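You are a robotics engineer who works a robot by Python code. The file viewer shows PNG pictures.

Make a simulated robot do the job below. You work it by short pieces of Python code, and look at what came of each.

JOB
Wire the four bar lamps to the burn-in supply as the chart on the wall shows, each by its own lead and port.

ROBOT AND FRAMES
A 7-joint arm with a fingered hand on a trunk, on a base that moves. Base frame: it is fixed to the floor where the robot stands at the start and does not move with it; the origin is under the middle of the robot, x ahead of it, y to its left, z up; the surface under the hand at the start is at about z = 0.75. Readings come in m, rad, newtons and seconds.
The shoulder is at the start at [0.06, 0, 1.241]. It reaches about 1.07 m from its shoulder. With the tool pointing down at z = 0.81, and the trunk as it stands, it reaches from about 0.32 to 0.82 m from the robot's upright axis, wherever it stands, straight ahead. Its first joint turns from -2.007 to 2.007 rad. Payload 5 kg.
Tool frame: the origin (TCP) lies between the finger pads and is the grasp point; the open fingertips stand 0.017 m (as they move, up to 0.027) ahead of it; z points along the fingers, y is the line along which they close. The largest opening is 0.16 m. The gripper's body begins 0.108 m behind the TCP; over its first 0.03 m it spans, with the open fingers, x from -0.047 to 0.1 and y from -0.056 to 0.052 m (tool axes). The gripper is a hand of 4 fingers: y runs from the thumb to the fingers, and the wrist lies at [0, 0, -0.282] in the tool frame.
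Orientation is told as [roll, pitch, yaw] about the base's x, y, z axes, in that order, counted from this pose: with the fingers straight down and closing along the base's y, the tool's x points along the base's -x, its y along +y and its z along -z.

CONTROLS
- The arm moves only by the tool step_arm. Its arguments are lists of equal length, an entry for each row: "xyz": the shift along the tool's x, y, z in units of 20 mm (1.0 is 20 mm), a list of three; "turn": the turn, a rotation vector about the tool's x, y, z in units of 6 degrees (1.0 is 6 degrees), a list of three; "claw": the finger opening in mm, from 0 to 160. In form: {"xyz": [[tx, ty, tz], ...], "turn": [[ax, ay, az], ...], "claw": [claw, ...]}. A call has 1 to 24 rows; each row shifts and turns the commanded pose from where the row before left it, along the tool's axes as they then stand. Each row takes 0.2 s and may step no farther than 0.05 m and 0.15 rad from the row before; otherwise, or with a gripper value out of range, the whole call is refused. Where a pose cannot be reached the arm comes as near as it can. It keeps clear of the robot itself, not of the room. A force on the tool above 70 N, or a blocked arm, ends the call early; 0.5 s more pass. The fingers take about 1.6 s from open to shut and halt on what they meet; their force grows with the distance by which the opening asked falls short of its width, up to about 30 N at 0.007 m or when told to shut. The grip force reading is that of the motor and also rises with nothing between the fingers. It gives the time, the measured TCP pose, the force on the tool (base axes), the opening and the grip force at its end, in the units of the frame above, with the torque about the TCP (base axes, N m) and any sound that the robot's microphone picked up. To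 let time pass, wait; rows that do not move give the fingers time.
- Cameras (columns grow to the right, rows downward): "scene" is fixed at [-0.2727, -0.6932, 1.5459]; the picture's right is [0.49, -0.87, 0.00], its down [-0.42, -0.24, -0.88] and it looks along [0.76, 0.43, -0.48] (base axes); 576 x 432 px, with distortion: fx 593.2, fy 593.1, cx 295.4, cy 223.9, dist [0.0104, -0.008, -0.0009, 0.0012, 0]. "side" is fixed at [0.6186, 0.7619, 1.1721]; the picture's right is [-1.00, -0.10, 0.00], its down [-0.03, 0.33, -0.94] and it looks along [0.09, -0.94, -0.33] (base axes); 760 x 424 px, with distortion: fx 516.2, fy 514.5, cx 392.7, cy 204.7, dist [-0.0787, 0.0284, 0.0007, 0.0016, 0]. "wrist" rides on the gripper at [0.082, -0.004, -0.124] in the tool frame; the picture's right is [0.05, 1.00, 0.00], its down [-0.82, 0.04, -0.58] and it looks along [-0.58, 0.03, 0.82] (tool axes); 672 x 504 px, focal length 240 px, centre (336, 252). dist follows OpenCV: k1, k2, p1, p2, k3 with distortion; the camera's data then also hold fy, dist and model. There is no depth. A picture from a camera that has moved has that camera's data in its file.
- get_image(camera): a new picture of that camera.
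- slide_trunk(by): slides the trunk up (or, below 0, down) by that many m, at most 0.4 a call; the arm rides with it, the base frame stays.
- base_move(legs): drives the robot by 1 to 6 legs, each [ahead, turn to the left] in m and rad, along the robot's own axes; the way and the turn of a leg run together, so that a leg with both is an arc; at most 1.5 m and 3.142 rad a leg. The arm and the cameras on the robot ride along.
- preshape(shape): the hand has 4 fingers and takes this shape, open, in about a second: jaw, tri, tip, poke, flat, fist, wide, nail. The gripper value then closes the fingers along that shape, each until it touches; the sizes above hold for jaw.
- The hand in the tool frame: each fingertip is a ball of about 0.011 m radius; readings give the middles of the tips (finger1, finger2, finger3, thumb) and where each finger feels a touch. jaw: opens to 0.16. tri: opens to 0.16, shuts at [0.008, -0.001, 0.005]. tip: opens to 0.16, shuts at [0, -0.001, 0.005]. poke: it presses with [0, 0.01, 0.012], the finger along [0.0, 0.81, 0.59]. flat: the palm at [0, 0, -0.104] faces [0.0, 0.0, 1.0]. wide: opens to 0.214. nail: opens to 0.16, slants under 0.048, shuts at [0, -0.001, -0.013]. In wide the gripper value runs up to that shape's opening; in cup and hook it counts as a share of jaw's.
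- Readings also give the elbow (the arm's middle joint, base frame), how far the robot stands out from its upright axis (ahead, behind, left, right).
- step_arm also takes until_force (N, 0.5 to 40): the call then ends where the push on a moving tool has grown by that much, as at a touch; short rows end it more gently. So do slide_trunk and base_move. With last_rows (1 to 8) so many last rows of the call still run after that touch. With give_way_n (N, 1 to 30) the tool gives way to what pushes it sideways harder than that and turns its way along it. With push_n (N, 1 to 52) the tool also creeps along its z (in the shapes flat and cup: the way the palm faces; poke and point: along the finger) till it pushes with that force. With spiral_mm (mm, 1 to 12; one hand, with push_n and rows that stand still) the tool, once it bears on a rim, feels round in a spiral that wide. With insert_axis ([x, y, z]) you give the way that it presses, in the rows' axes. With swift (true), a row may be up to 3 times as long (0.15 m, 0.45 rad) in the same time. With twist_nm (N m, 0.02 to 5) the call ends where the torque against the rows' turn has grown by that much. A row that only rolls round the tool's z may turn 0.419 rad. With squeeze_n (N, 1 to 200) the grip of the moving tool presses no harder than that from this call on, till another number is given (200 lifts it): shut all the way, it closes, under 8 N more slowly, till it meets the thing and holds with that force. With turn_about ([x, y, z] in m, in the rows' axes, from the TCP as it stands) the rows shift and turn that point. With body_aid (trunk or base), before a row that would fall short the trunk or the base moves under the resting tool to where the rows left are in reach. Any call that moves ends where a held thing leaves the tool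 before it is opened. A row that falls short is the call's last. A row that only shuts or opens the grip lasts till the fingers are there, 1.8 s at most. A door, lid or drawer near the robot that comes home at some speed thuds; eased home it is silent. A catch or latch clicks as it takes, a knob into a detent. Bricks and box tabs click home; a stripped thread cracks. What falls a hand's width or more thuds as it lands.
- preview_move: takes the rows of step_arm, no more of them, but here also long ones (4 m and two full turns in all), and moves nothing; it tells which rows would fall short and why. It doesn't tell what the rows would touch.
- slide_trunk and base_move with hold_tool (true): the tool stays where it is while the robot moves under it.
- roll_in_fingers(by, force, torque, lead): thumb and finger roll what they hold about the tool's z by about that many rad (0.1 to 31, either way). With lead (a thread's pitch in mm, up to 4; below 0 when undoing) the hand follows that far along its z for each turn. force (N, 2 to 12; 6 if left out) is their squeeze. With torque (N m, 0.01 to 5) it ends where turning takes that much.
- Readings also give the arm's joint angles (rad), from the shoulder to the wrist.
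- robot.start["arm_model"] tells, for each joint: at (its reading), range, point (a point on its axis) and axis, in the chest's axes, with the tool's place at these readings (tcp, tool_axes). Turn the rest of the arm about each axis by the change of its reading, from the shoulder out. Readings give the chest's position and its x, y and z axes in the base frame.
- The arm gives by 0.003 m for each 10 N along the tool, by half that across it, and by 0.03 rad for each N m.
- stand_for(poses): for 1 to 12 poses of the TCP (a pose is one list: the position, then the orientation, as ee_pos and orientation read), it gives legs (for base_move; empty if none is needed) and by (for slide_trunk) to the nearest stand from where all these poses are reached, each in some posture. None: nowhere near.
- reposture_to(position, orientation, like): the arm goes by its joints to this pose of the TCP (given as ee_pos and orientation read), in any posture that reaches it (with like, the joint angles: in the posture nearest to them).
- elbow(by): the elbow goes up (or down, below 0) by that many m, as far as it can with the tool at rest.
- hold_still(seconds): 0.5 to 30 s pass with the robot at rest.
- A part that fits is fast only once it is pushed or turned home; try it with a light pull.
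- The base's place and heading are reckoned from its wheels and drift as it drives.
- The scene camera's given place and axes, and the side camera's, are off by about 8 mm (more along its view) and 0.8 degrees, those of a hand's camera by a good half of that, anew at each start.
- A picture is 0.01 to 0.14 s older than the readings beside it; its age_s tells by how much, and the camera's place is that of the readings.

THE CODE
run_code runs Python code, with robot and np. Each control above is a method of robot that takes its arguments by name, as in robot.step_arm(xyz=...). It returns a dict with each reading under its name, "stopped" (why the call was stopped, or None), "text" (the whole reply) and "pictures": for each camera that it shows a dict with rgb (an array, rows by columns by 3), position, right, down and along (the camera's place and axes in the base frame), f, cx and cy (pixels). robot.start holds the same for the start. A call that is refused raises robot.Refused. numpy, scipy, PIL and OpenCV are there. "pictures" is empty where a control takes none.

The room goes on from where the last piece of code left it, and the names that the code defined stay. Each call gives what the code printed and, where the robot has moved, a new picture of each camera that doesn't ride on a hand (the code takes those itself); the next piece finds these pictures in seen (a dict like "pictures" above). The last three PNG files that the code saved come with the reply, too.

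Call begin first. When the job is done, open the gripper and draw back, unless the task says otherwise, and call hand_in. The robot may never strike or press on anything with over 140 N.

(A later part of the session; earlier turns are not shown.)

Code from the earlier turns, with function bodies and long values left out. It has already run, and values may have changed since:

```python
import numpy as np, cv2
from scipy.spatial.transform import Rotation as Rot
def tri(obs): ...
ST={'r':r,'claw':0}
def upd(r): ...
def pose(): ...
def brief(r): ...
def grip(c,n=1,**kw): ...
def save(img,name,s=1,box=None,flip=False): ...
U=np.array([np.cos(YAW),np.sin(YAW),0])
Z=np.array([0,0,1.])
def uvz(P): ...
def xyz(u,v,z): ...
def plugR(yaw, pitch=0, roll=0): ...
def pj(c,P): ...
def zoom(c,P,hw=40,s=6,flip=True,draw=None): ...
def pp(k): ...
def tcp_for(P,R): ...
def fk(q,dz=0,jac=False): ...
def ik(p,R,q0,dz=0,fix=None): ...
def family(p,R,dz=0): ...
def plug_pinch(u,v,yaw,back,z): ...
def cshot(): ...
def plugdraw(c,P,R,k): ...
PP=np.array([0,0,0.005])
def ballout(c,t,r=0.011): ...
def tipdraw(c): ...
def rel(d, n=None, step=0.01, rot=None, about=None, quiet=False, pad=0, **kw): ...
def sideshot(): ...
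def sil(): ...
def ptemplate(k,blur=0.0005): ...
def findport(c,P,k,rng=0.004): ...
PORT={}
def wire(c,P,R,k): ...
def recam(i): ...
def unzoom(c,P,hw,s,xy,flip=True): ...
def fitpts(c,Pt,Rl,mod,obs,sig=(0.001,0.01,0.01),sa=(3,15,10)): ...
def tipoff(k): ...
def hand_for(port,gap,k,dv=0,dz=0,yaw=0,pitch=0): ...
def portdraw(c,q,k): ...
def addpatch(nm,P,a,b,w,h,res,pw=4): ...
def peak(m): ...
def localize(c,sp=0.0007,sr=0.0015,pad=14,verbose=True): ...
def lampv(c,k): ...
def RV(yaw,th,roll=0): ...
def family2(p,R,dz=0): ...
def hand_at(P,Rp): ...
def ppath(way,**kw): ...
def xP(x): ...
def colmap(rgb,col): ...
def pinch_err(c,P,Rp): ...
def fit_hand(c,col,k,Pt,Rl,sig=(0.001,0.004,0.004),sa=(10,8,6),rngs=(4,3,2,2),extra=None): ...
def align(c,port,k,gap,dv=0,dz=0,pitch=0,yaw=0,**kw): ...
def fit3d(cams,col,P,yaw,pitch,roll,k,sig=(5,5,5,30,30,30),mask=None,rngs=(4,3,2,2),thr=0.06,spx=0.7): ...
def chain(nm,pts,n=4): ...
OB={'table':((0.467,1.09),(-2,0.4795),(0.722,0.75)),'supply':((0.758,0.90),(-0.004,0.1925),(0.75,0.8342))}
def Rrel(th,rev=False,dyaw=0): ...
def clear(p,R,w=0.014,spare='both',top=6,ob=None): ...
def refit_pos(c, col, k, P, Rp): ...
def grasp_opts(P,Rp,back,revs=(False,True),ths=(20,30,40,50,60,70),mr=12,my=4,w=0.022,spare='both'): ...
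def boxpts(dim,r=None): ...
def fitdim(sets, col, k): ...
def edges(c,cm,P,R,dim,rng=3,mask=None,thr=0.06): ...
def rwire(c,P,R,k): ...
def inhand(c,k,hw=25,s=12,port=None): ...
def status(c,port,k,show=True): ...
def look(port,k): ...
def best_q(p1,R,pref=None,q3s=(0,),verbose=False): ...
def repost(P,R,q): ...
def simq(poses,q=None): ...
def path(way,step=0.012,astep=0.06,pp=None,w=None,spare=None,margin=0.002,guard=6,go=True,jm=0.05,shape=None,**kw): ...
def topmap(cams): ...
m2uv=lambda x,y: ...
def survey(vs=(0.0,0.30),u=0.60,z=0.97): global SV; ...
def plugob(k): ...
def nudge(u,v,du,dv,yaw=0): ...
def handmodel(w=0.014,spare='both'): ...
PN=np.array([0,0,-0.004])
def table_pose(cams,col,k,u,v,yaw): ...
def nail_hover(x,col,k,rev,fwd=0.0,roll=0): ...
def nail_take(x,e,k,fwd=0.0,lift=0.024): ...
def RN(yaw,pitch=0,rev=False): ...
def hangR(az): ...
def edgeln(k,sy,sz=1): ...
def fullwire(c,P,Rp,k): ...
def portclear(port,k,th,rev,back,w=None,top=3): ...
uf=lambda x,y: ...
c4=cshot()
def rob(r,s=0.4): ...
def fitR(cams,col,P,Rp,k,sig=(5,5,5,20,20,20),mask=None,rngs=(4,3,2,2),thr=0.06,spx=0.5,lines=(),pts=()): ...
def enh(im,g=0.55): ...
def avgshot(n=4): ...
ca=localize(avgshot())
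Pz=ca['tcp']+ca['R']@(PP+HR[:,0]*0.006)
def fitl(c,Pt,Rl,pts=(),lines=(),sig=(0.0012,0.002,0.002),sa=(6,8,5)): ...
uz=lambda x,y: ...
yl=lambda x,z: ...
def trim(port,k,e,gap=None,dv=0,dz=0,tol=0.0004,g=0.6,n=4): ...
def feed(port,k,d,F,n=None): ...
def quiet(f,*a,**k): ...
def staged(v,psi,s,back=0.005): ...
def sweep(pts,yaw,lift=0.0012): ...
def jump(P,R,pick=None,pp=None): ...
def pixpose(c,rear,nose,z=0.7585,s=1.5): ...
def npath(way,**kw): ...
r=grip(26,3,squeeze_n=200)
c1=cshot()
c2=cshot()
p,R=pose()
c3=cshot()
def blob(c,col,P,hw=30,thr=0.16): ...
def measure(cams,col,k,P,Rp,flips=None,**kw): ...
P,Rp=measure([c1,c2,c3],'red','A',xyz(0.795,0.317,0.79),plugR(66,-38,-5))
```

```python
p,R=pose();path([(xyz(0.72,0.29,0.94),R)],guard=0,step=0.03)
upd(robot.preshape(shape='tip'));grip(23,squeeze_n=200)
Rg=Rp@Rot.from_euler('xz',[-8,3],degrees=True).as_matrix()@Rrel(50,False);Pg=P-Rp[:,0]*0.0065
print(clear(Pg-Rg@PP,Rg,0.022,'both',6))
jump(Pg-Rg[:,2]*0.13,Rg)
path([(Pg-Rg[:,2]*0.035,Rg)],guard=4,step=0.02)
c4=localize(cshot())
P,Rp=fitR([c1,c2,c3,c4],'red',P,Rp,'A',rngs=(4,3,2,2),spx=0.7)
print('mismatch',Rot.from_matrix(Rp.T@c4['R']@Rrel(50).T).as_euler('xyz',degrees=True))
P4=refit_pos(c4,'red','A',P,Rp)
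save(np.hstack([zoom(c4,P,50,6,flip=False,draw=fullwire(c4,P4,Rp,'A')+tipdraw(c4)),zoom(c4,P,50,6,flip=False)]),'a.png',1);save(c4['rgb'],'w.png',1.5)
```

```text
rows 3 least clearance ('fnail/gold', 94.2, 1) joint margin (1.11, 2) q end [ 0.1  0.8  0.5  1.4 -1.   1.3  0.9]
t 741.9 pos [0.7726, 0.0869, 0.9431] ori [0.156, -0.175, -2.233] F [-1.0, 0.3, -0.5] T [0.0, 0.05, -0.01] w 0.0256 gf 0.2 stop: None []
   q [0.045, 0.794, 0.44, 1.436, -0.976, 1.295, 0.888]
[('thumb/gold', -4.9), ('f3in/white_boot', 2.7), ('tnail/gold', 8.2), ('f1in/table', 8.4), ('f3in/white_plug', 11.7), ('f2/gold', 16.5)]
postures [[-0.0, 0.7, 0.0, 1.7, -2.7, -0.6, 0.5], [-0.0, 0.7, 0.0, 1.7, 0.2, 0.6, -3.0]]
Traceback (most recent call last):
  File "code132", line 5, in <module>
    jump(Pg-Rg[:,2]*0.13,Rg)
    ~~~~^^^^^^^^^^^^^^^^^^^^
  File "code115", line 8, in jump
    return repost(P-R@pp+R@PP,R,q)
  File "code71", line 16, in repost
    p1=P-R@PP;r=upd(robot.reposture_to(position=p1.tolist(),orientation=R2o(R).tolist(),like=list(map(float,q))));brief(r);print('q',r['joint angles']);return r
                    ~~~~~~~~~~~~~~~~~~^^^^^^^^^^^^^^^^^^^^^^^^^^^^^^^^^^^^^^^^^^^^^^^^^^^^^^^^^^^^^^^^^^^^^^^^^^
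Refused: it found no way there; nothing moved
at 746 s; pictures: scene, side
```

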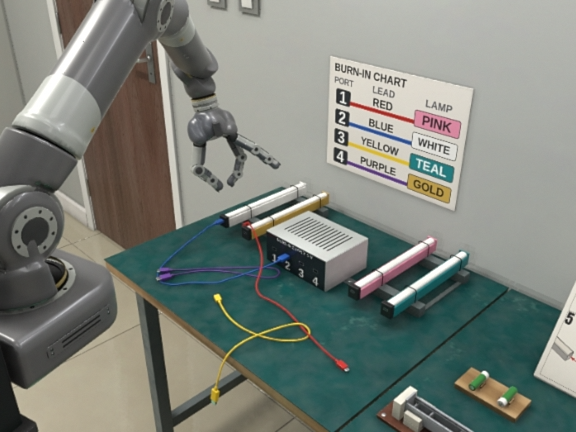

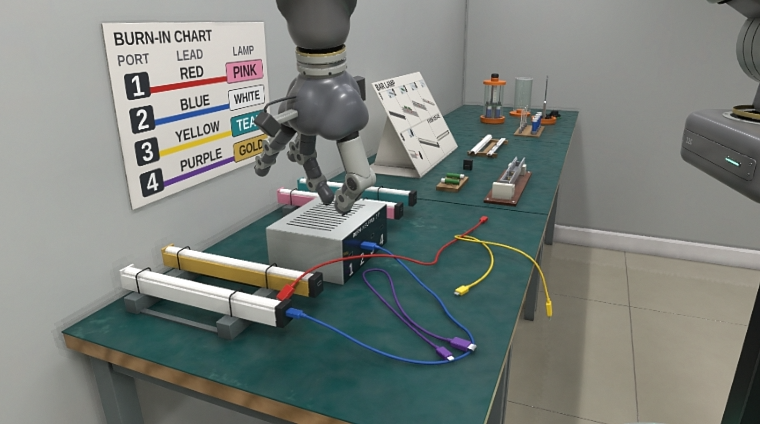

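```python
def gsearch(P,Rp,rev,ths,back,w,drs=range(-12,13,2),dys=(-5,-2.5,0,2.5,5),cap=4,ignore=()):
    out={}
    for th in ths:
        best=None
        for dr in drs:
            for dy in dys:
                R=Rp@Rot.from_euler('xz',[dr,dy],degrees=True).as_matrix()@Rrel(th,rev);Pg=P-Rp[:,0]*back
                L=[t for t in clear(Pg-R@PP,R,w,'both',8) if not any(i in t[0] for i in ignore)];sc=min(L[0][1],cap)-0.12*abs(dr)-0.15*abs(dy)
                if best is None or sc>best[0]: best=(sc,L[:3],dr,dy,Pg,R)
        out[th]=best;print('th',th,'dr',best[2],'dy',best[3],best[1])
    return out
G=gsearch(P,Rp,False,(45,50,55),0.006,0.021)
Pg,Rg=G[50][4:]
qs=best_q(Pg-Rg[:,2]*0.13-Rg@PP,Rg,q3s=(0.4,0.7),verbose=True)
```

```text
th 45 dr -12 dy 2.5 [('thumb/gold', -1.3), ('f3in/white_boot', 2.7), ('f1in/table', 4.9)]
th 50 dr -12 dy 0 [('thumb/gold', -2.6), ('f1in/table', 0.0), ('f3in/white_boot', 1.9)]
th 55 dr -12 dy 0 [('thumb/gold', -3.8), ('f1in/table', -2.5), ('f3in/white_boot', 3.3)]
    [ 0.24  0.67  0.4   1.76 -0.48  0.48 -2.38]
    [ 0.46  0.76  0.7   1.76  2.51 -0.58  1.35]
    [ 0.46  0.76  0.7   1.76 -0.93  0.58 -2.09]
at 746 s; pictures: none, as the robot has not moved
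```

```python
def prof(c,u,z0,z1,v0,v1): return [(pj(c,np.array([xyz(u,v0,z0),xyz(u,v0,z1),xyz(u,v1,z1),xyz(u,v1,z0)])),(0,255,255),False)]
Q=xyz(0.79,0.28,0.80)
save(np.hstack([zoom(c_,Q,60,8,flip=False,draw=prof(c_,0.758,0.778,0.808,0.2614,0.2874)+prof(c_,0.81,0.778,0.808,0.2614,0.2874)) for c_ in (c2,c3)]),'a.png')
s_=seen['side'];save(s_['rgb'],'b.png',10,box=(250,250,340,335))
```

```text
at 746 s; pictures: a.png, b.png
```

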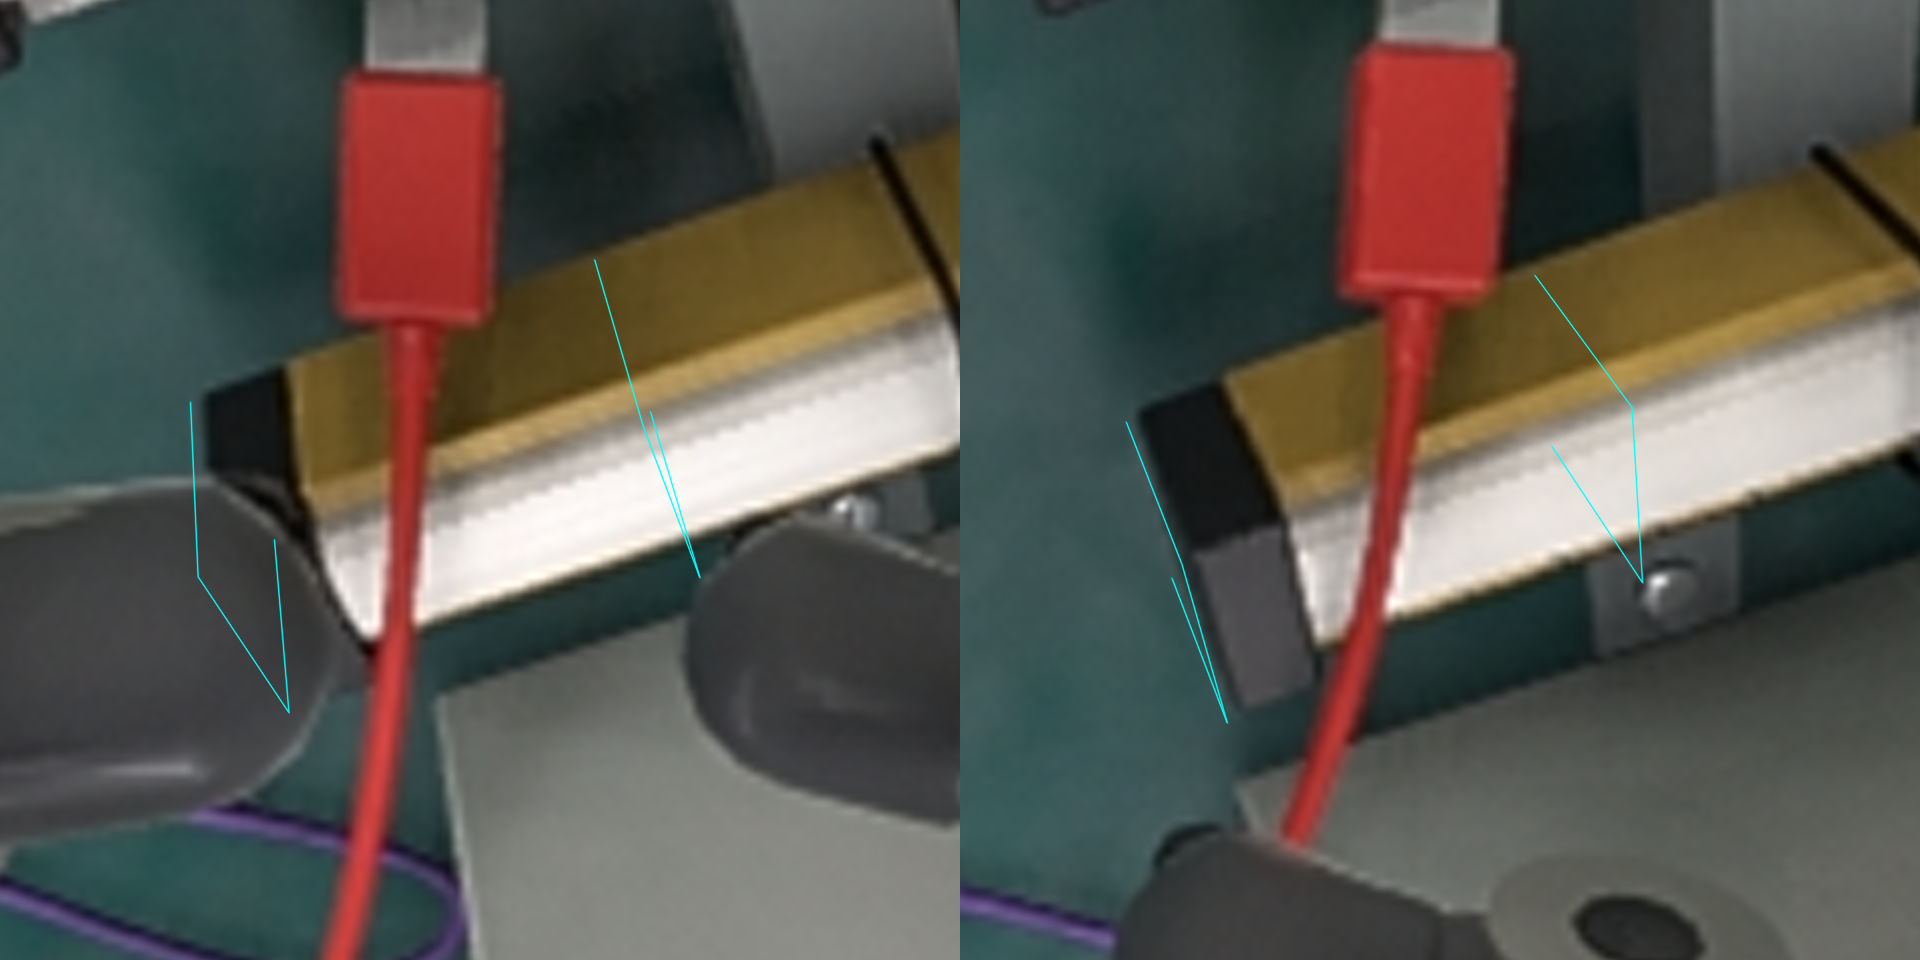

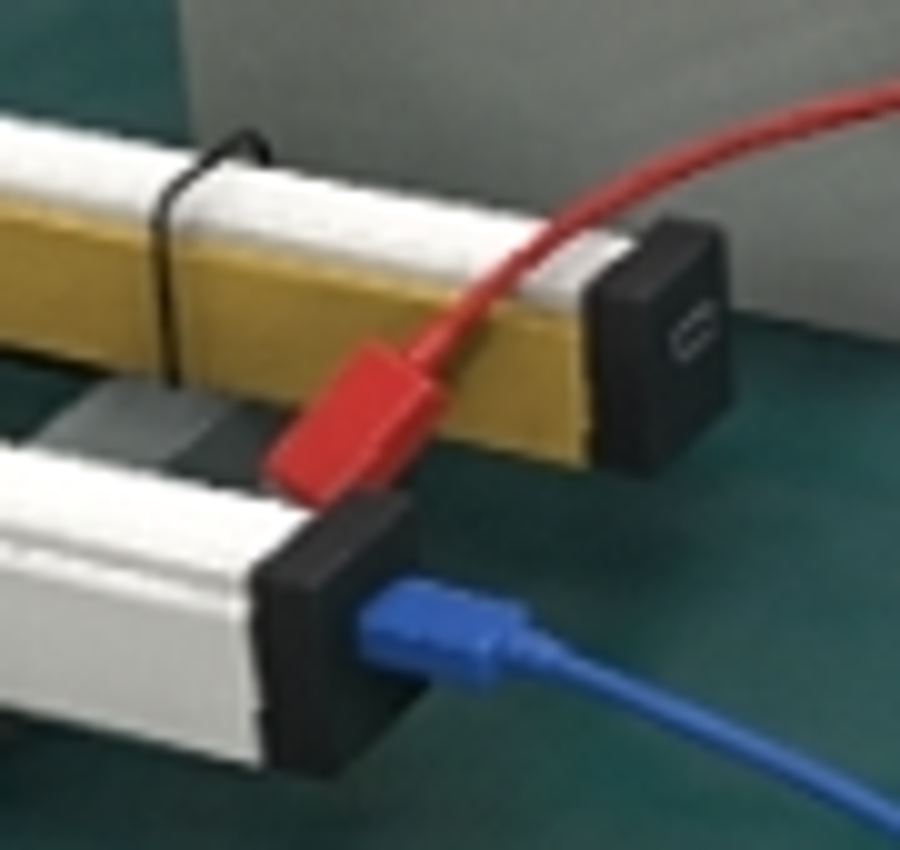

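```python
Rg=Rp@Rot.from_euler('xz',[-9,0],degrees=True).as_matrix()@Rrel(50,False);Pg=P-Rp[:,0]*0.006
q=[q for q in best_q(Pg-Rg[:,2]*0.14-Rg@PP,Rg,q3s=(0.5,)) if q[5]>0][0]
repost(Pg-Rg[:,2]*0.14,Rg,q)
path([(Pg-Rg[:,2]*0.035,Rg)],guard=4,step=0.02)
c4=localize(cshot())
P,Rp=fitR([c1,c2,c3,c4],'red',P,Rp,'A',rngs=(4,3,2,2),spx=0.7)
print('mismatch',Rot.from_matrix(Rp.T@c4['R']@Rrel(50).T).as_euler('xyz',degrees=True))
P4=refit_pos(c4,'red','A',P,Rp)
save(np.hstack([zoom(c4,P,75,6,flip=False,draw=fullwire(c4,P4,Rp,'A')+tipdraw(c4)+prof(c4,0.758,0.778,0.808,0.2614,0.2874)+prof(c4,0.81,0.778,0.808,0.2614,0.2874)+prof(c4,0.758,0.778,0.808,0.3513,0.3773)),zoom(c4,P,30,15,flip=False)]),'a.png',1)
```

```text
t 751.3 pos [0.8026, 0.065, 0.9287] ori [-0.195, -0.294, 1.01] F [-0.3, 0.0, -0.5] T [0.01, 0.02, -0.02] w 0.0228 gf 0.1 stop: None []
q [0.332, 0.689, 0.503, 1.731, -0.534, 0.555, -2.356]
rows 6 least clearance ('tnail/gold', 8.1, 6) joint margin (0.66, 7) q end [ 0.2  0.9  0.4  1.6 -0.6  0.4 -2.3]
t 755.9 pos [0.8309, 0.0753, 0.8325] ori [-0.195, -0.287, 1.01] F [0.5, 0.1, 0.4] T [-0.01, 0.0, -0.05] w 0.0228 gf 0.1 stop: None []
   q [0.218, 0.904, 0.398, 1.606, -0.59, 0.445, -2.262]
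loc: none
red A d [ 0.1  0.1  0.5 -9.   2.3 -0.2] px [-0.2 -0.8 -0.   0.3 -0.  -0.1 -0.1 -0.5] [139, 150, 155, 95] cost 24.1 uvz [795.4 312.8 790.8] axes x [ 0.38  0.73 -0.57] z [0.05 0.6  0.8 ]
mismatch [-0.0414 -1.9995 -0.0151]
shift [-0.1  -0.41] 95
at 756 s; pictures: scene, side, a.png
```

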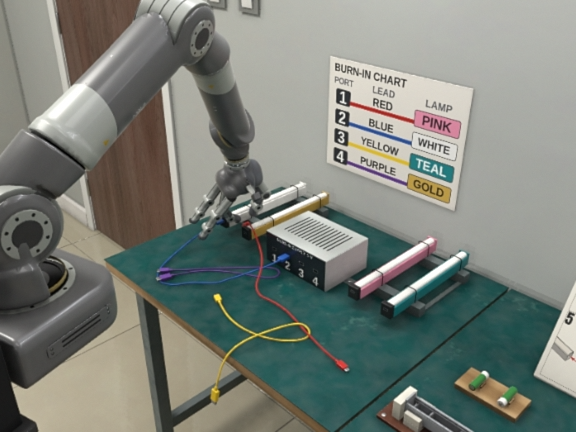

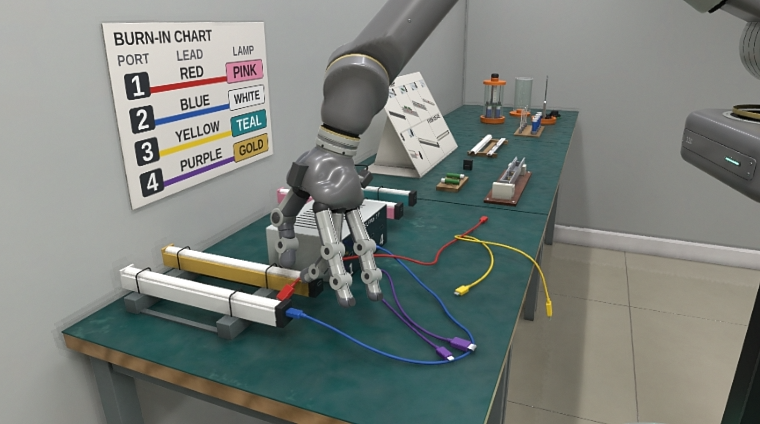

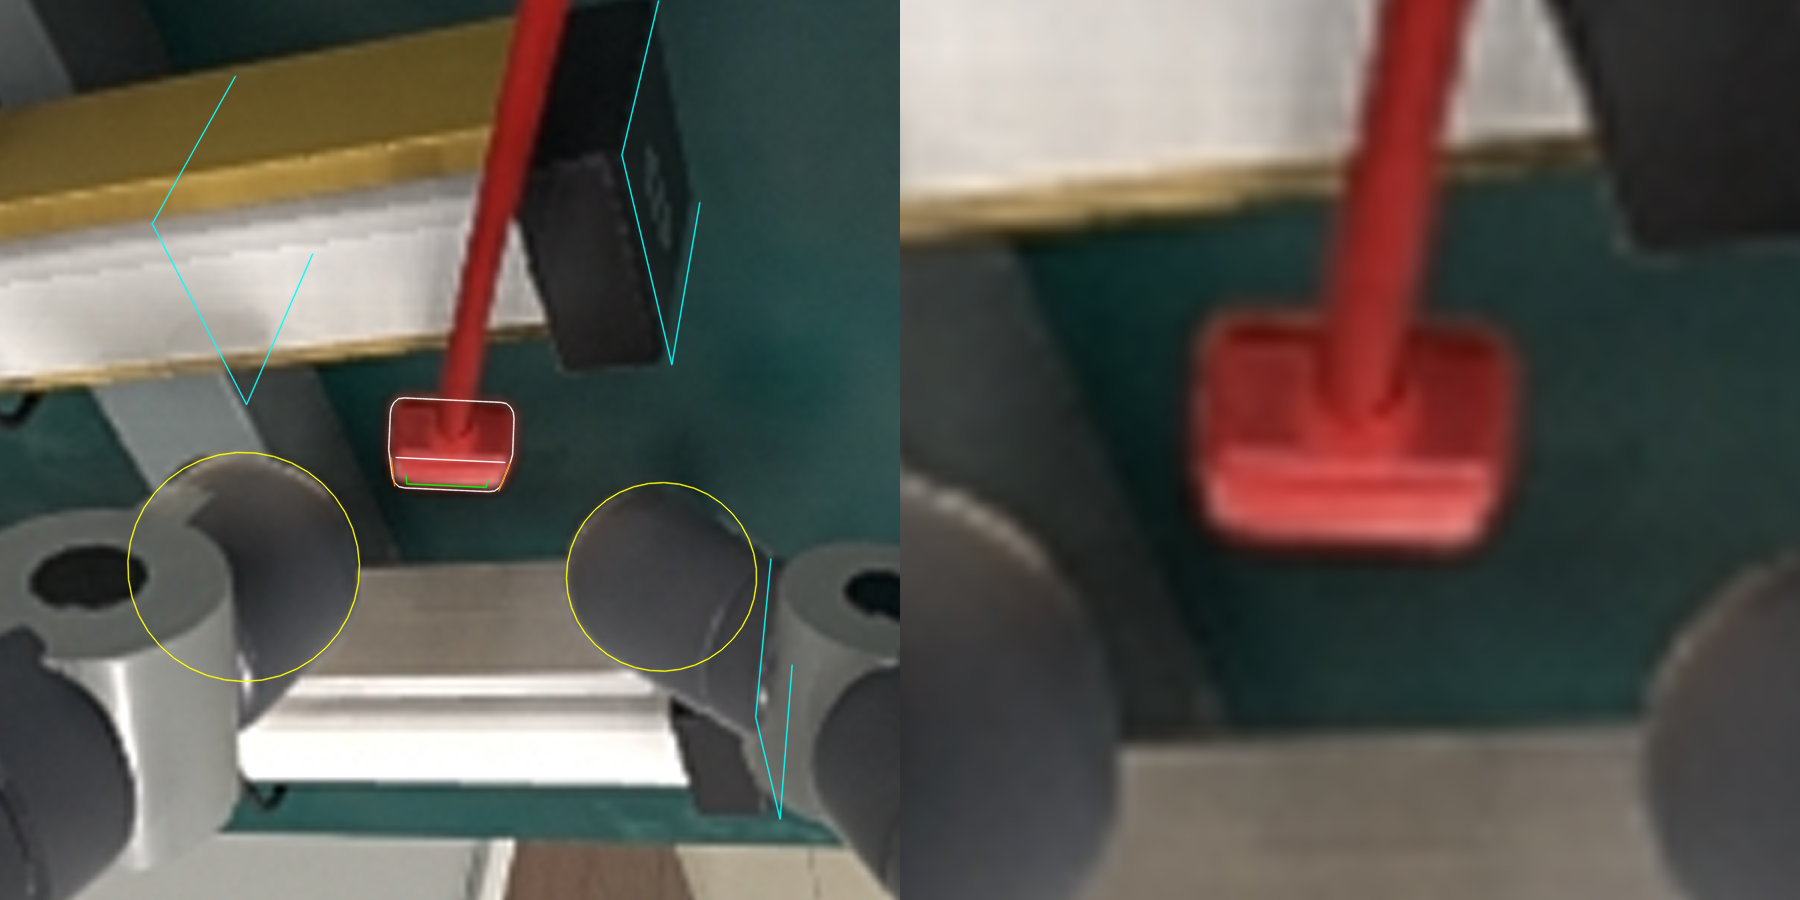

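```python
for nm in ('white','gold','pink','teal'):
    v=uvz(PORT[nm])[1]
    OB[nm]=((0.758,1.03),(v-0.0125,v+0.0125),(0.778,0.804));OB[nm+'_top']=((0.758,1.03),(v-0.0095,v+0.0095),(0.778,0.808));OB[nm+'_cap']=((0.758,0.772),(v-0.013,v+0.013),(0.778,0.808))
P=P4
Rg=Rp@Rot.from_euler('xz',[-3,0],degrees=True).as_matrix()@Rrel(51,False);Pg=P-Rp[:,0]*0.0055+Rg[:,1]*0.0015
print(clear(Pg-Rg@PP,Rg,0.021,'both',5))
grip(21)
hh=plugR(63)[:,0]
path([(Pg+hh*0.006+Z*0.022,Rg),(Pg+hh*0.003+Z*0.009,Rg)],guard=2,step=0.008,margin=-0.002)
c5=cshot();P5=refit_pos(c5,'red','A',P,Rp);print(pinch_err(c5,P5,Rp)*1000)
save(np.hstack([zoom(c5,P,40,8,flip=False,draw=fullwire(c5,P5,Rp,'A')+tipdraw(c5)),zoom(c5,P,40,8,flip=False)]),'a.png',1)
```

```text
[('thumb/gold', -0.4), ('f1in/table', 0.6), ('thumb/gold_top', 1.0), ('f3in/white_boot', 2.5), ('tnail/gold', 9.2)]
rows 6 least clearance ('thumb/gold', 5.6, 6) joint margin (0.75, 7) q end [ 0.1  1.   0.3  1.5 -0.6  0.4 -2.2]
t 758.7 pos [0.8487, 0.0874, 0.8039] ori [-0.233, -0.262, 1.047] F [-0.2, -0.2, -0.2] T [0.05, -0.02, -0.02] w 0.0211 gf 0.1 stop: None []
   q [0.141, 0.972, 0.342, 1.532, -0.627, 0.424, -2.227]
shift [-0.19 -1.17] 112
[-4.8438 -0.8567  8.6884]
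at 759 s; pictures: scene, side, a.png
```

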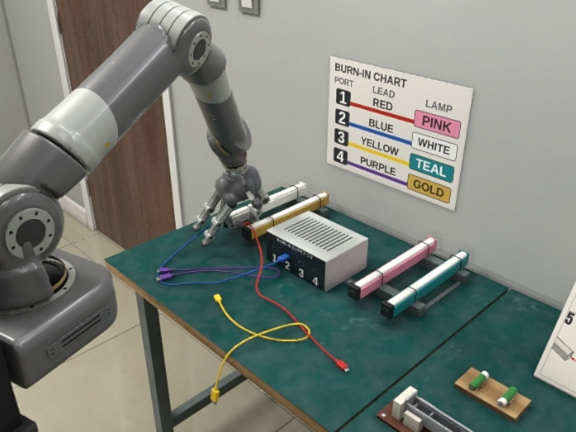

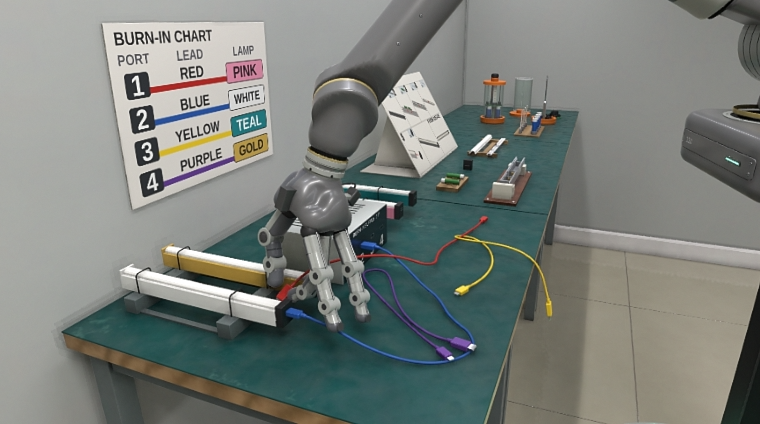

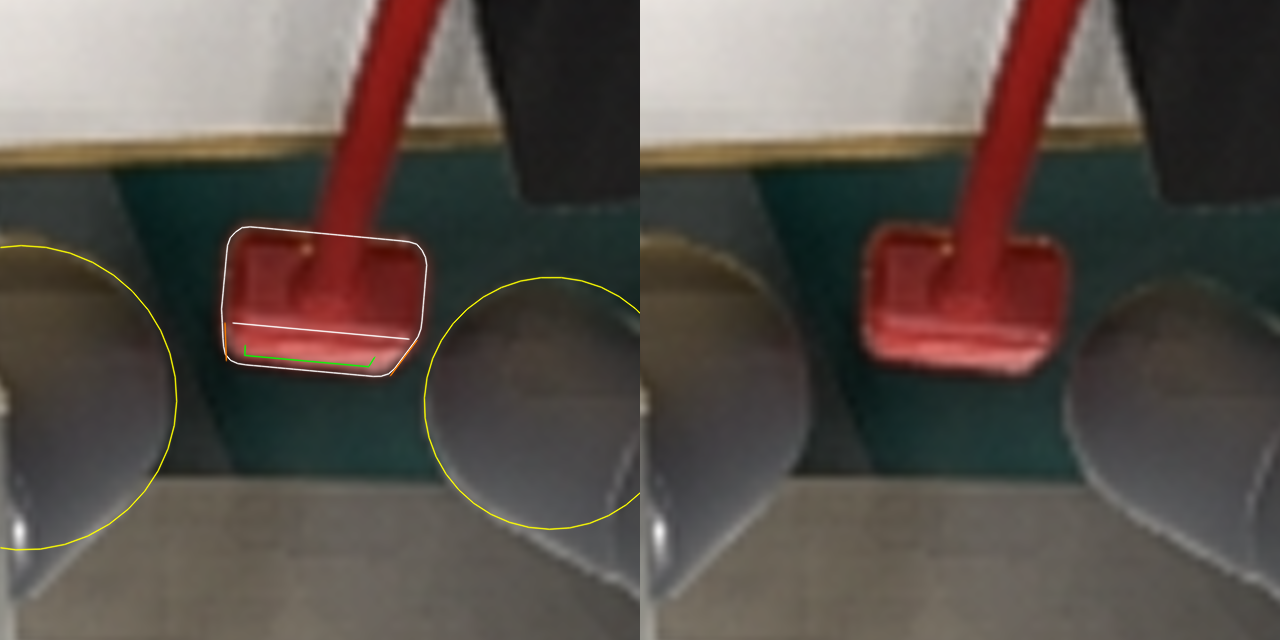

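```python
e=pinch_err(c5,P5,Rp)
r=rel(Rp@(np.array([-0.0055,0.0013,0.0003])-e),n=5,until_force=2)
c6=cshot();P6=refit_pos(c6,'red','A',P5,Rp);print(pinch_err(c6,P6,Rp)*1000)
save(np.hstack([zoom(c6,P,40,8,flip=False,draw=fullwire(c6,P6,Rp,'A')+tipdraw(c6)),zoom(c6,P,40,8,flip=False)]),'a.png',1)
```

```text
t 760.7 pos [0.8439, 0.0851, 0.7984] ori [-0.235, -0.262, 1.047] F [-1.3, -0.4, -0.1] T [0.0, 0.01, 0.0] w 0.0211 gf 0.0 stop: None []
shift [-0.07  1.2 ] 101
[-5.4092  2.144   1.2383]
at 761 s; pictures: scene, side, a.png
```

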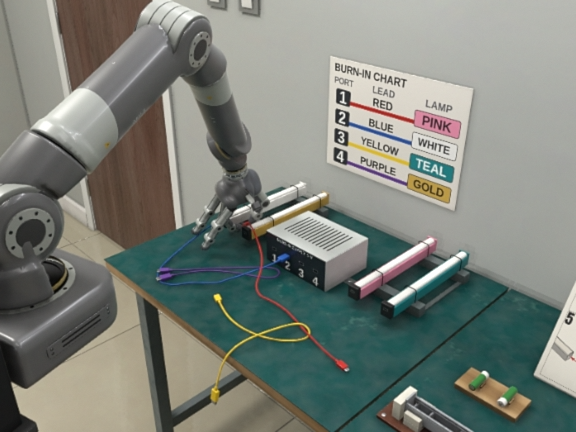

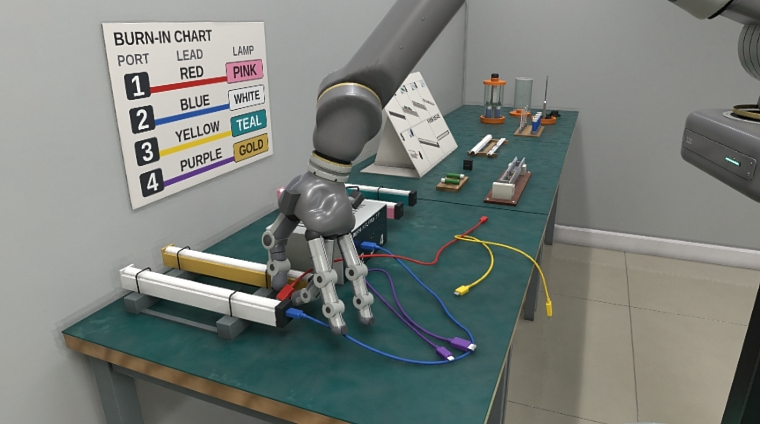

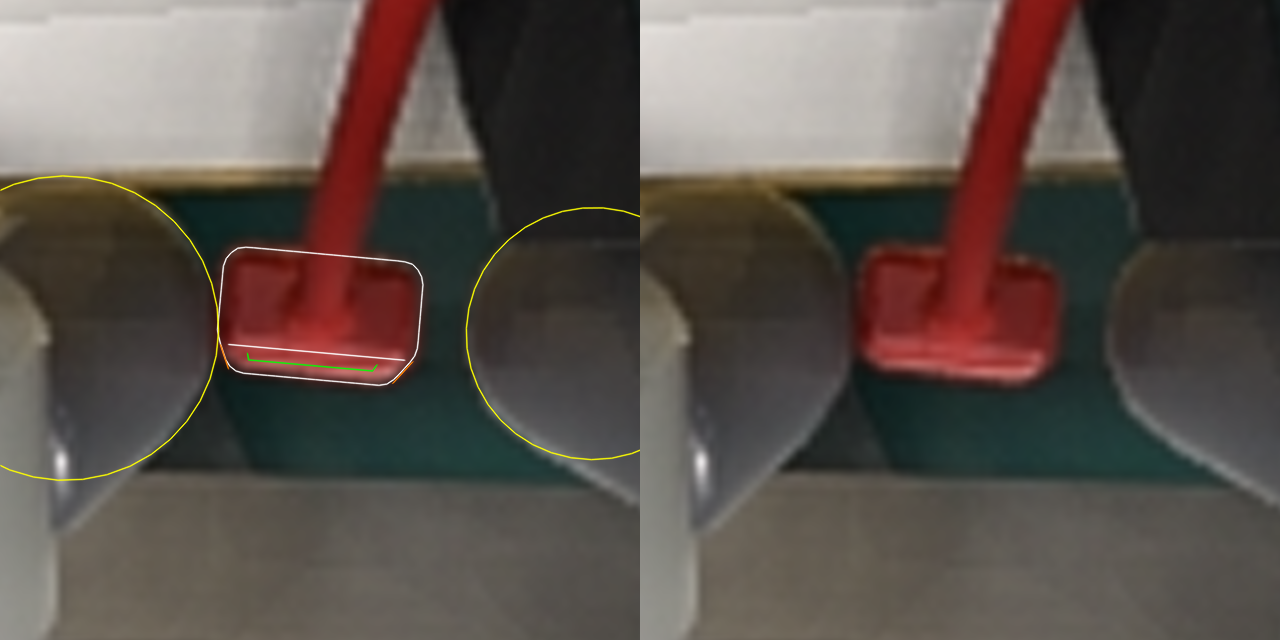

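```python
r=rel(Rp@np.array([-0.0005,-0.0003,-0.001]),n=2,until_force=2)
c6=cshot();P6=refit_pos(c6,'red','A',P6,Rp);e6=pinch_err(c6,P6,Rp);print(e6*1000)
def closelift(d,n=4,sq=10):
    p,R=pose();t=(R.T@np.array(d)/n/0.02).tolist();ST['claw']=0
    r=upd(robot.step_arm(xyz=[[0,0,0]]+[t]*n,turn=[[0,0,0]]*(n+1),claw=[0]*(n+1),squeeze_n=sq));brief(r)
    r=grip(0,3);brief(r)
closelift(Z*0.03+hh*0.005)
c=cshot();FLIP=False
HR=c6['R'].T@Rp;HP=PP-HR@np.array([e6[0],0,e6[2]]);HR=Rrel(51).T
HP,HR=fit_hand(c,'red','A',HP,HR,sig=(0.0005,0.002,0.003))
print(Rot.from_matrix(HR.T@Rrel(51).T).as_euler('xyz',degrees=True),HR.T@(PP-HP)*1000)
save(enh(inhand(c,'A',30,10),0.7),'a.png')
```

```text
t 761.9 pos [0.8437, 0.0831, 0.7981] ori [-0.235, -0.262, 1.047] F [0.3, 1.4, -0.5] T [0.03, -0.01, 0.03] w 0.0211 gf 0.0 stop: None ['touch: [-, -, -, [0.0125, -0.0272, 0.0017]]']
shift [ 0.47 -0.89] 109
[-6.4554  1.4591  0.3709]
t 764.4 pos [0.8492, 0.0862, 0.8277] ori [-0.235, -0.262, 1.047] F [-0.3, -0.4, -0.1] T [0.0, 0.03, 0.04] w 0.0121 gf 4.7 stop: None ['touch: [-, [-0.0007, 0.0086, 0.0055], -, [-0.0002, -0.0081, 0.0042]]']
t 765.2 pos [0.849, 0.086, 0.8272] ori [-0.233, -0.262, 1.047] F [-0.3, 0.5, -0.6] T [-0.03, -0.01, 0.01] w 0.0121 gf 4.6 stop: None ['mean force: [-0.49, -0.01, -0.52]', 'touch: [-, [-0.0001, 0.0077, 0.0065], -, [0.0002, -0.0085, 0.0035]]']
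hand fit d [-0.   0.2 -0.2 -0.2  3.5 -0.8] 59 med 0.16
[ 0.1698 -3.4514  0.8242] [-6.438  -0.3237  0.2366]
at 766 s; pictures: scene, side, a.png
```

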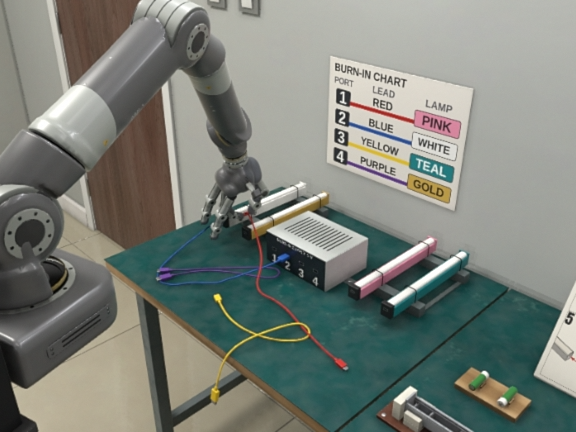

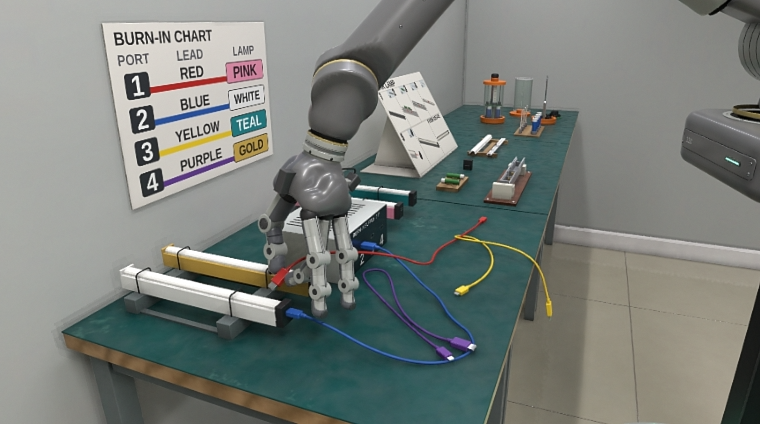

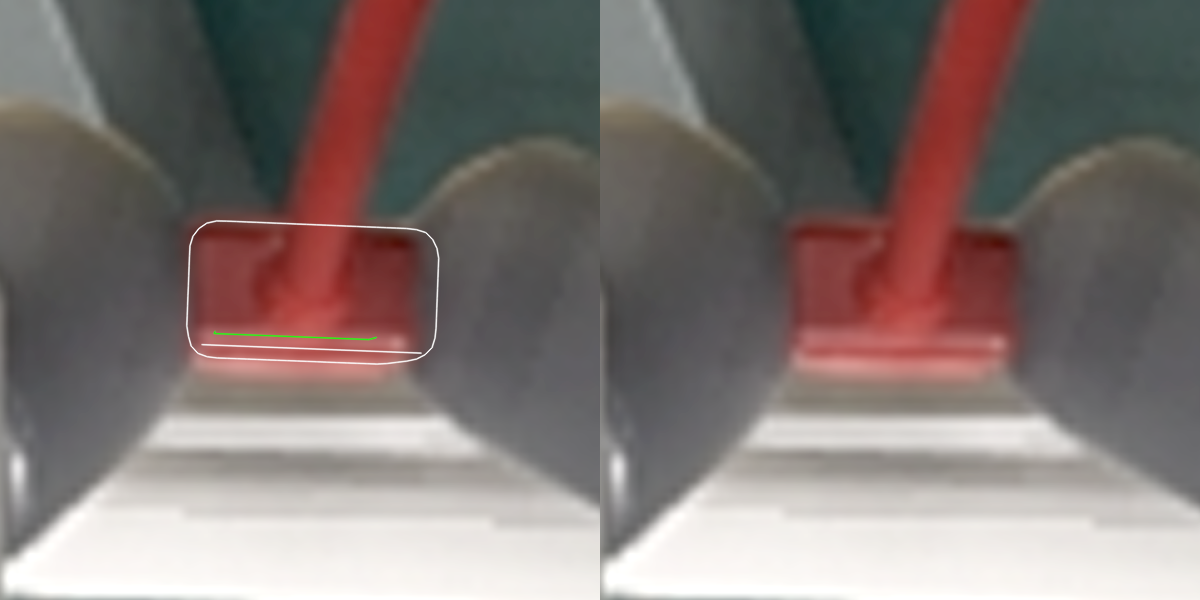

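```python
r=grip(0,2,squeeze_n=14);brief(r)
HR=Rrel(50).T;HP=PP+HR@np.array([0.0065,0.0003,-0.0002])
vp=uvz(PORT['p1'])[1]
ppath([((0.77,0.30,0.875),55),((0.71,0.22,0.87),25),((0.695,vp,0.83),3),((0.705,vp,0.805),0)],step=0.02,astep=0.08,guard=0)
ppath([((0.758-0.021-0.014,vp,0.7954),0)],step=0.01,guard=4)
grip(0,2,squeeze_n=20)
def meas(port,k,hw=25,s=20):
    global ca,Pz,uz
    ca=localize(avgshot(3));status(ca,port,k);Pz=ca['tcp']+ca['R']@(PP+HR[:,0]*0.006)
    im=enh(zoom(ca,Pz,hw,s,flip=False))
    for g_ in range(0,2*hw*s,100): im[g_,::6]=255;im[::6,g_]=255
    im2=zoom(ca,Pz,hw,s,flip=False,draw=rwire(ca,ca['tcp']+ca['R']@HP,ca['R']@HR,k)+portdraw(ca,PORT[port],k))
    save(np.hstack([im,cv2.resize(im2,None,fx=0.9,fy=1.0) if False else im2[:,50:-50]]),'a.png')
    uz=lambda x,y,c_=ca,P_=Pz:unzoom(c_,P_,hw,s,(x,y),flip=False)
meas('p1','A')
```

```text
t 766.4 pos [0.8472, 0.0855, 0.8277] ori [-0.235, -0.262, 1.047] F [0.0, -0.1, -0.3] T [0.0, -0.03, 0.02] w 0.0121 gf 6.7 stop: None ['mean force: [-0.03, -0.04, -0.07]', 'touch: [-, [0.0, 0.0074, 0.006], -, [-0.0002, -0.0076, 0.0039]]']
rows 23 least clearance ('f3in/white_boot', 14.3, 1) joint margin (0.21, 4) q end [ 0.5  1.   0.6  2.3  0.8 -1.2 -1.8]
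t 771.4 pos [0.714, -0.0292, 0.808] ori [-0.001, -0.875, -0.267] F [-1.2, -0.6, 0.1] T [0.0, 0.0, 0.0] w 0.0117 gf 6.4 stop: None ['touch: [-, [-0.0004, 0.0074, 0.0059], -, [-0.0001, -0.0082, 0.0049]]']
   q [0.504, 0.988, 0.578, 2.29, 0.775, -1.241, -1.766]
rows 2 least clearance ('thumb/p2_boot', 10.4, 2) joint margin (0.3, 4) q end [ 0.5  1.   0.6  2.2  0.8 -1.2 -1.8]
t 772.6 pos [0.7299, -0.0349, 0.8005] ori [0.0, -0.874, -0.276] F [0.4, 0.5, -0.2] T [-0.02, 0.03, 0.0] w 0.0117 gf 6.8 stop: None ['touch: [-, [0.0004, 0.0081, 0.0059], -, [0.0005, -0.0083, 0.0045]]']
   q [0.492, 1.011, 0.56, 2.234, 0.766, -1.208, -1.785]
loc ['d1', 'd3', 'p3', 'd4', 'p4', 'gold', 'pink', 'ch', 'ch', 'ch', 'ch', 'ch', 'ch'] shift uvz [0.49 0.05 0.18] rms px 0.1
tip-port mm [-14.03  -0.01   1.11] yaw,pitch(down+),roll [-0.  -0.1  0.1]
at 775 s; pictures: scene, side, a.png
```

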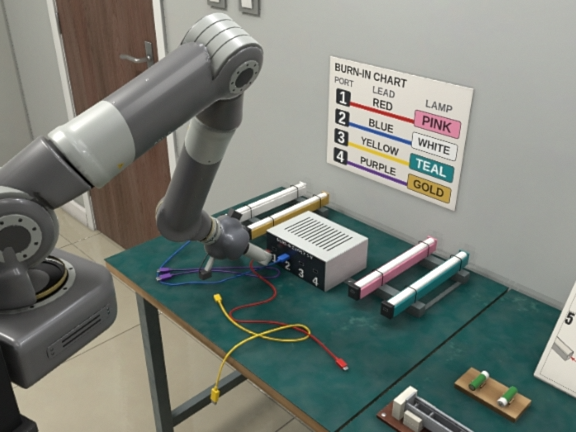

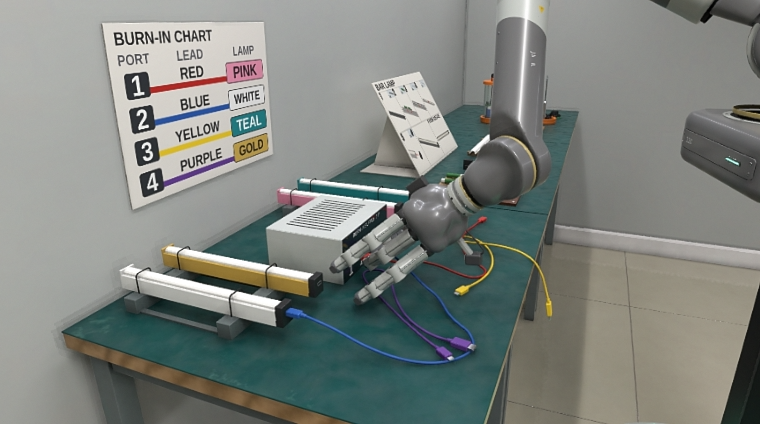

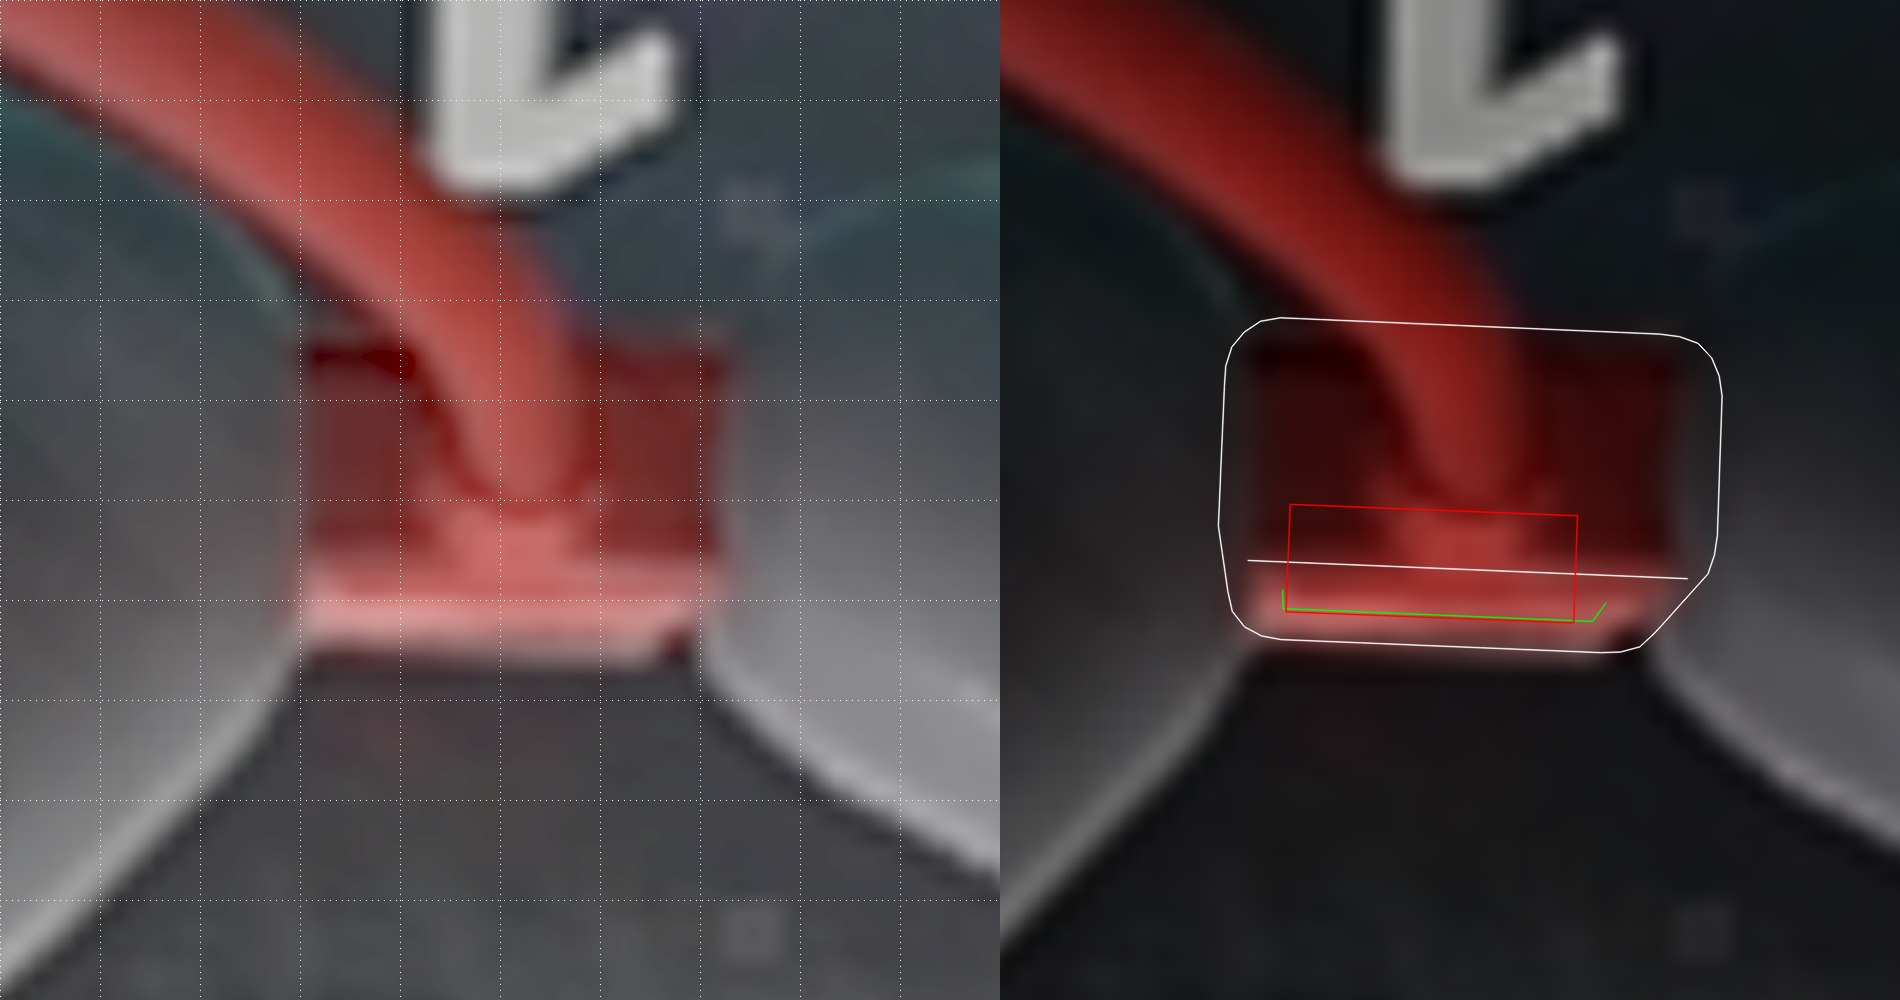

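```python
print(ST['r']['text'])
r=grip(0,5,squeeze_n=24);brief(r)
r=grip(0,5);brief(r)
```

```text
time: 774.6
ee_pos: [0.7298, -0.0348, 0.7998]
orientation: [0.0, -0.874, -0.276]
contact_force: [0.2, 0.2, 0.0]
mean force: [-0.26, -0.11, -0.45]
ft_torque: [-0.01, -0.01, -0.02]
grip_width: 0.0117
gripper_force: 9.0
shape: tip
fingertips: [[0.0299, 0.0948, 0.005], [0.0005, 0.0159, 0.0064], [-0.0299, 0.0931, 0.0054], [-0.0006, -0.018, 0.0038]]
touch: [-, [-0.0001, 0.0086, 0.006], -, [-0.0004, -0.0083, 0.0041]]
joint angles: [0.501, 1.018, 0.569, 2.234, 0.766, -1.211, -1.794]
elbow: [0.4622, -0.1524, 1.3306]
trunk travel left (down, up): [-0.765, 0.225]
robot x, y, heading: [0.0895, 0.0003, 0.002]
stands out: [0.705, 0.302, 0.345, 0.345]
chest position: [0.0882, -0.0012, 1.1562]
chest axes: [[1.0, -0.0013, -0.0001], [0.0013, 1.0, 0.0], [0.0001, 0.0, 1.0]]
t 775.6 pos [0.7298, -0.0348, 0.7998] ori [0.0, -0.874, -0.276] F [0.1, 0.2, -0.6] T [0.01, 0.04, 0.03] w 0.0115 gf 10.5 stop: None ['mean force: [-0.03, -0.03, -0.52]', 'touch: [-, [0.0004, 0.0078, 0.0056], -, [0.0, -0.0073, 0.004]]']
t 776.7 pos [0.7298, -0.0348, 0.7998] ori [0.0, -0.874, -0.276] F [-0.5, 0.9, -0.7] T [0.0, -0.01, 0.01] w 0.0115 gf 10.5 stop: None ['mean force: [0.27, -0.09, -0.15]', 'touch: [-, [-0.0002, 0.0075, 0.0062], -, [0.0006, -0.0079, 0.004]]']
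at 777 s; pictures: scene, side
```

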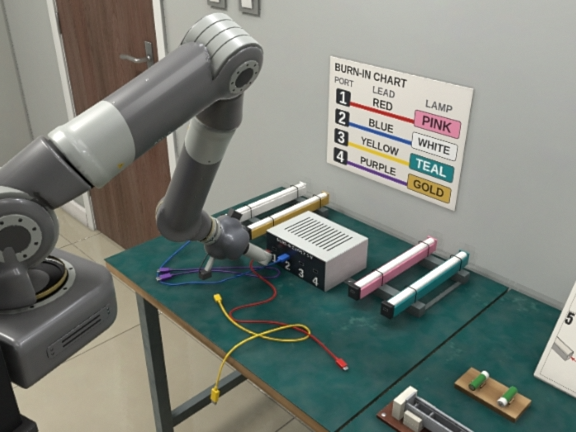

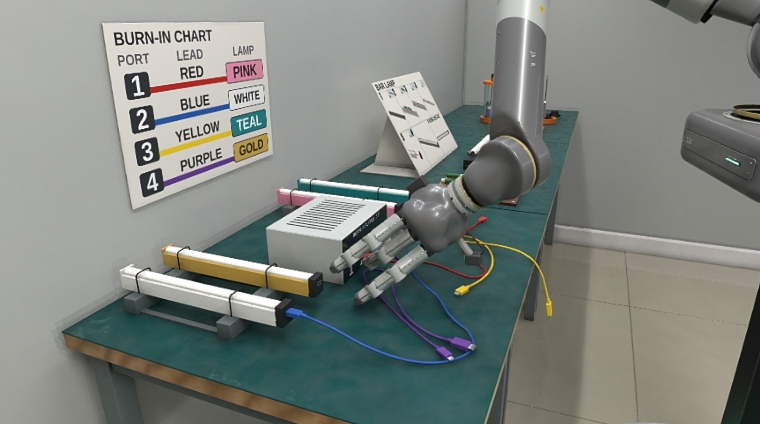

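```python
r=grip(0,4,squeeze_n=40);brief(r)
meas('p1','A')
```

```text
t 777.6 pos [0.7298, -0.0348, 0.7998] ori [0.0, -0.874, -0.276] F [0.2, 0.8, -0.3] T [0.0, 0.0, 0.0] w 0.0115 gf 12.9 stop: None ['mean force: [-0.12, 0.26, 0.2]', 'touch: [-, [-0.0007, 0.0084, 0.0062], -, [0.0006, -0.0078, 0.0041]]']
loc ['d1', 'd3', 'p3', 'd4', 'p4', 'gold', 'pink', 'ch', 'ch', 'ch', 'ch', 'ch', 'ch'] shift uvz [0.5  0.08 0.16] rms px 0.1
tip-port mm [-14.02   0.02   1.09] yaw,pitch(down+),roll [-0.  -0.1  0.1]
at 779 s; pictures: scene, side, a.png
```

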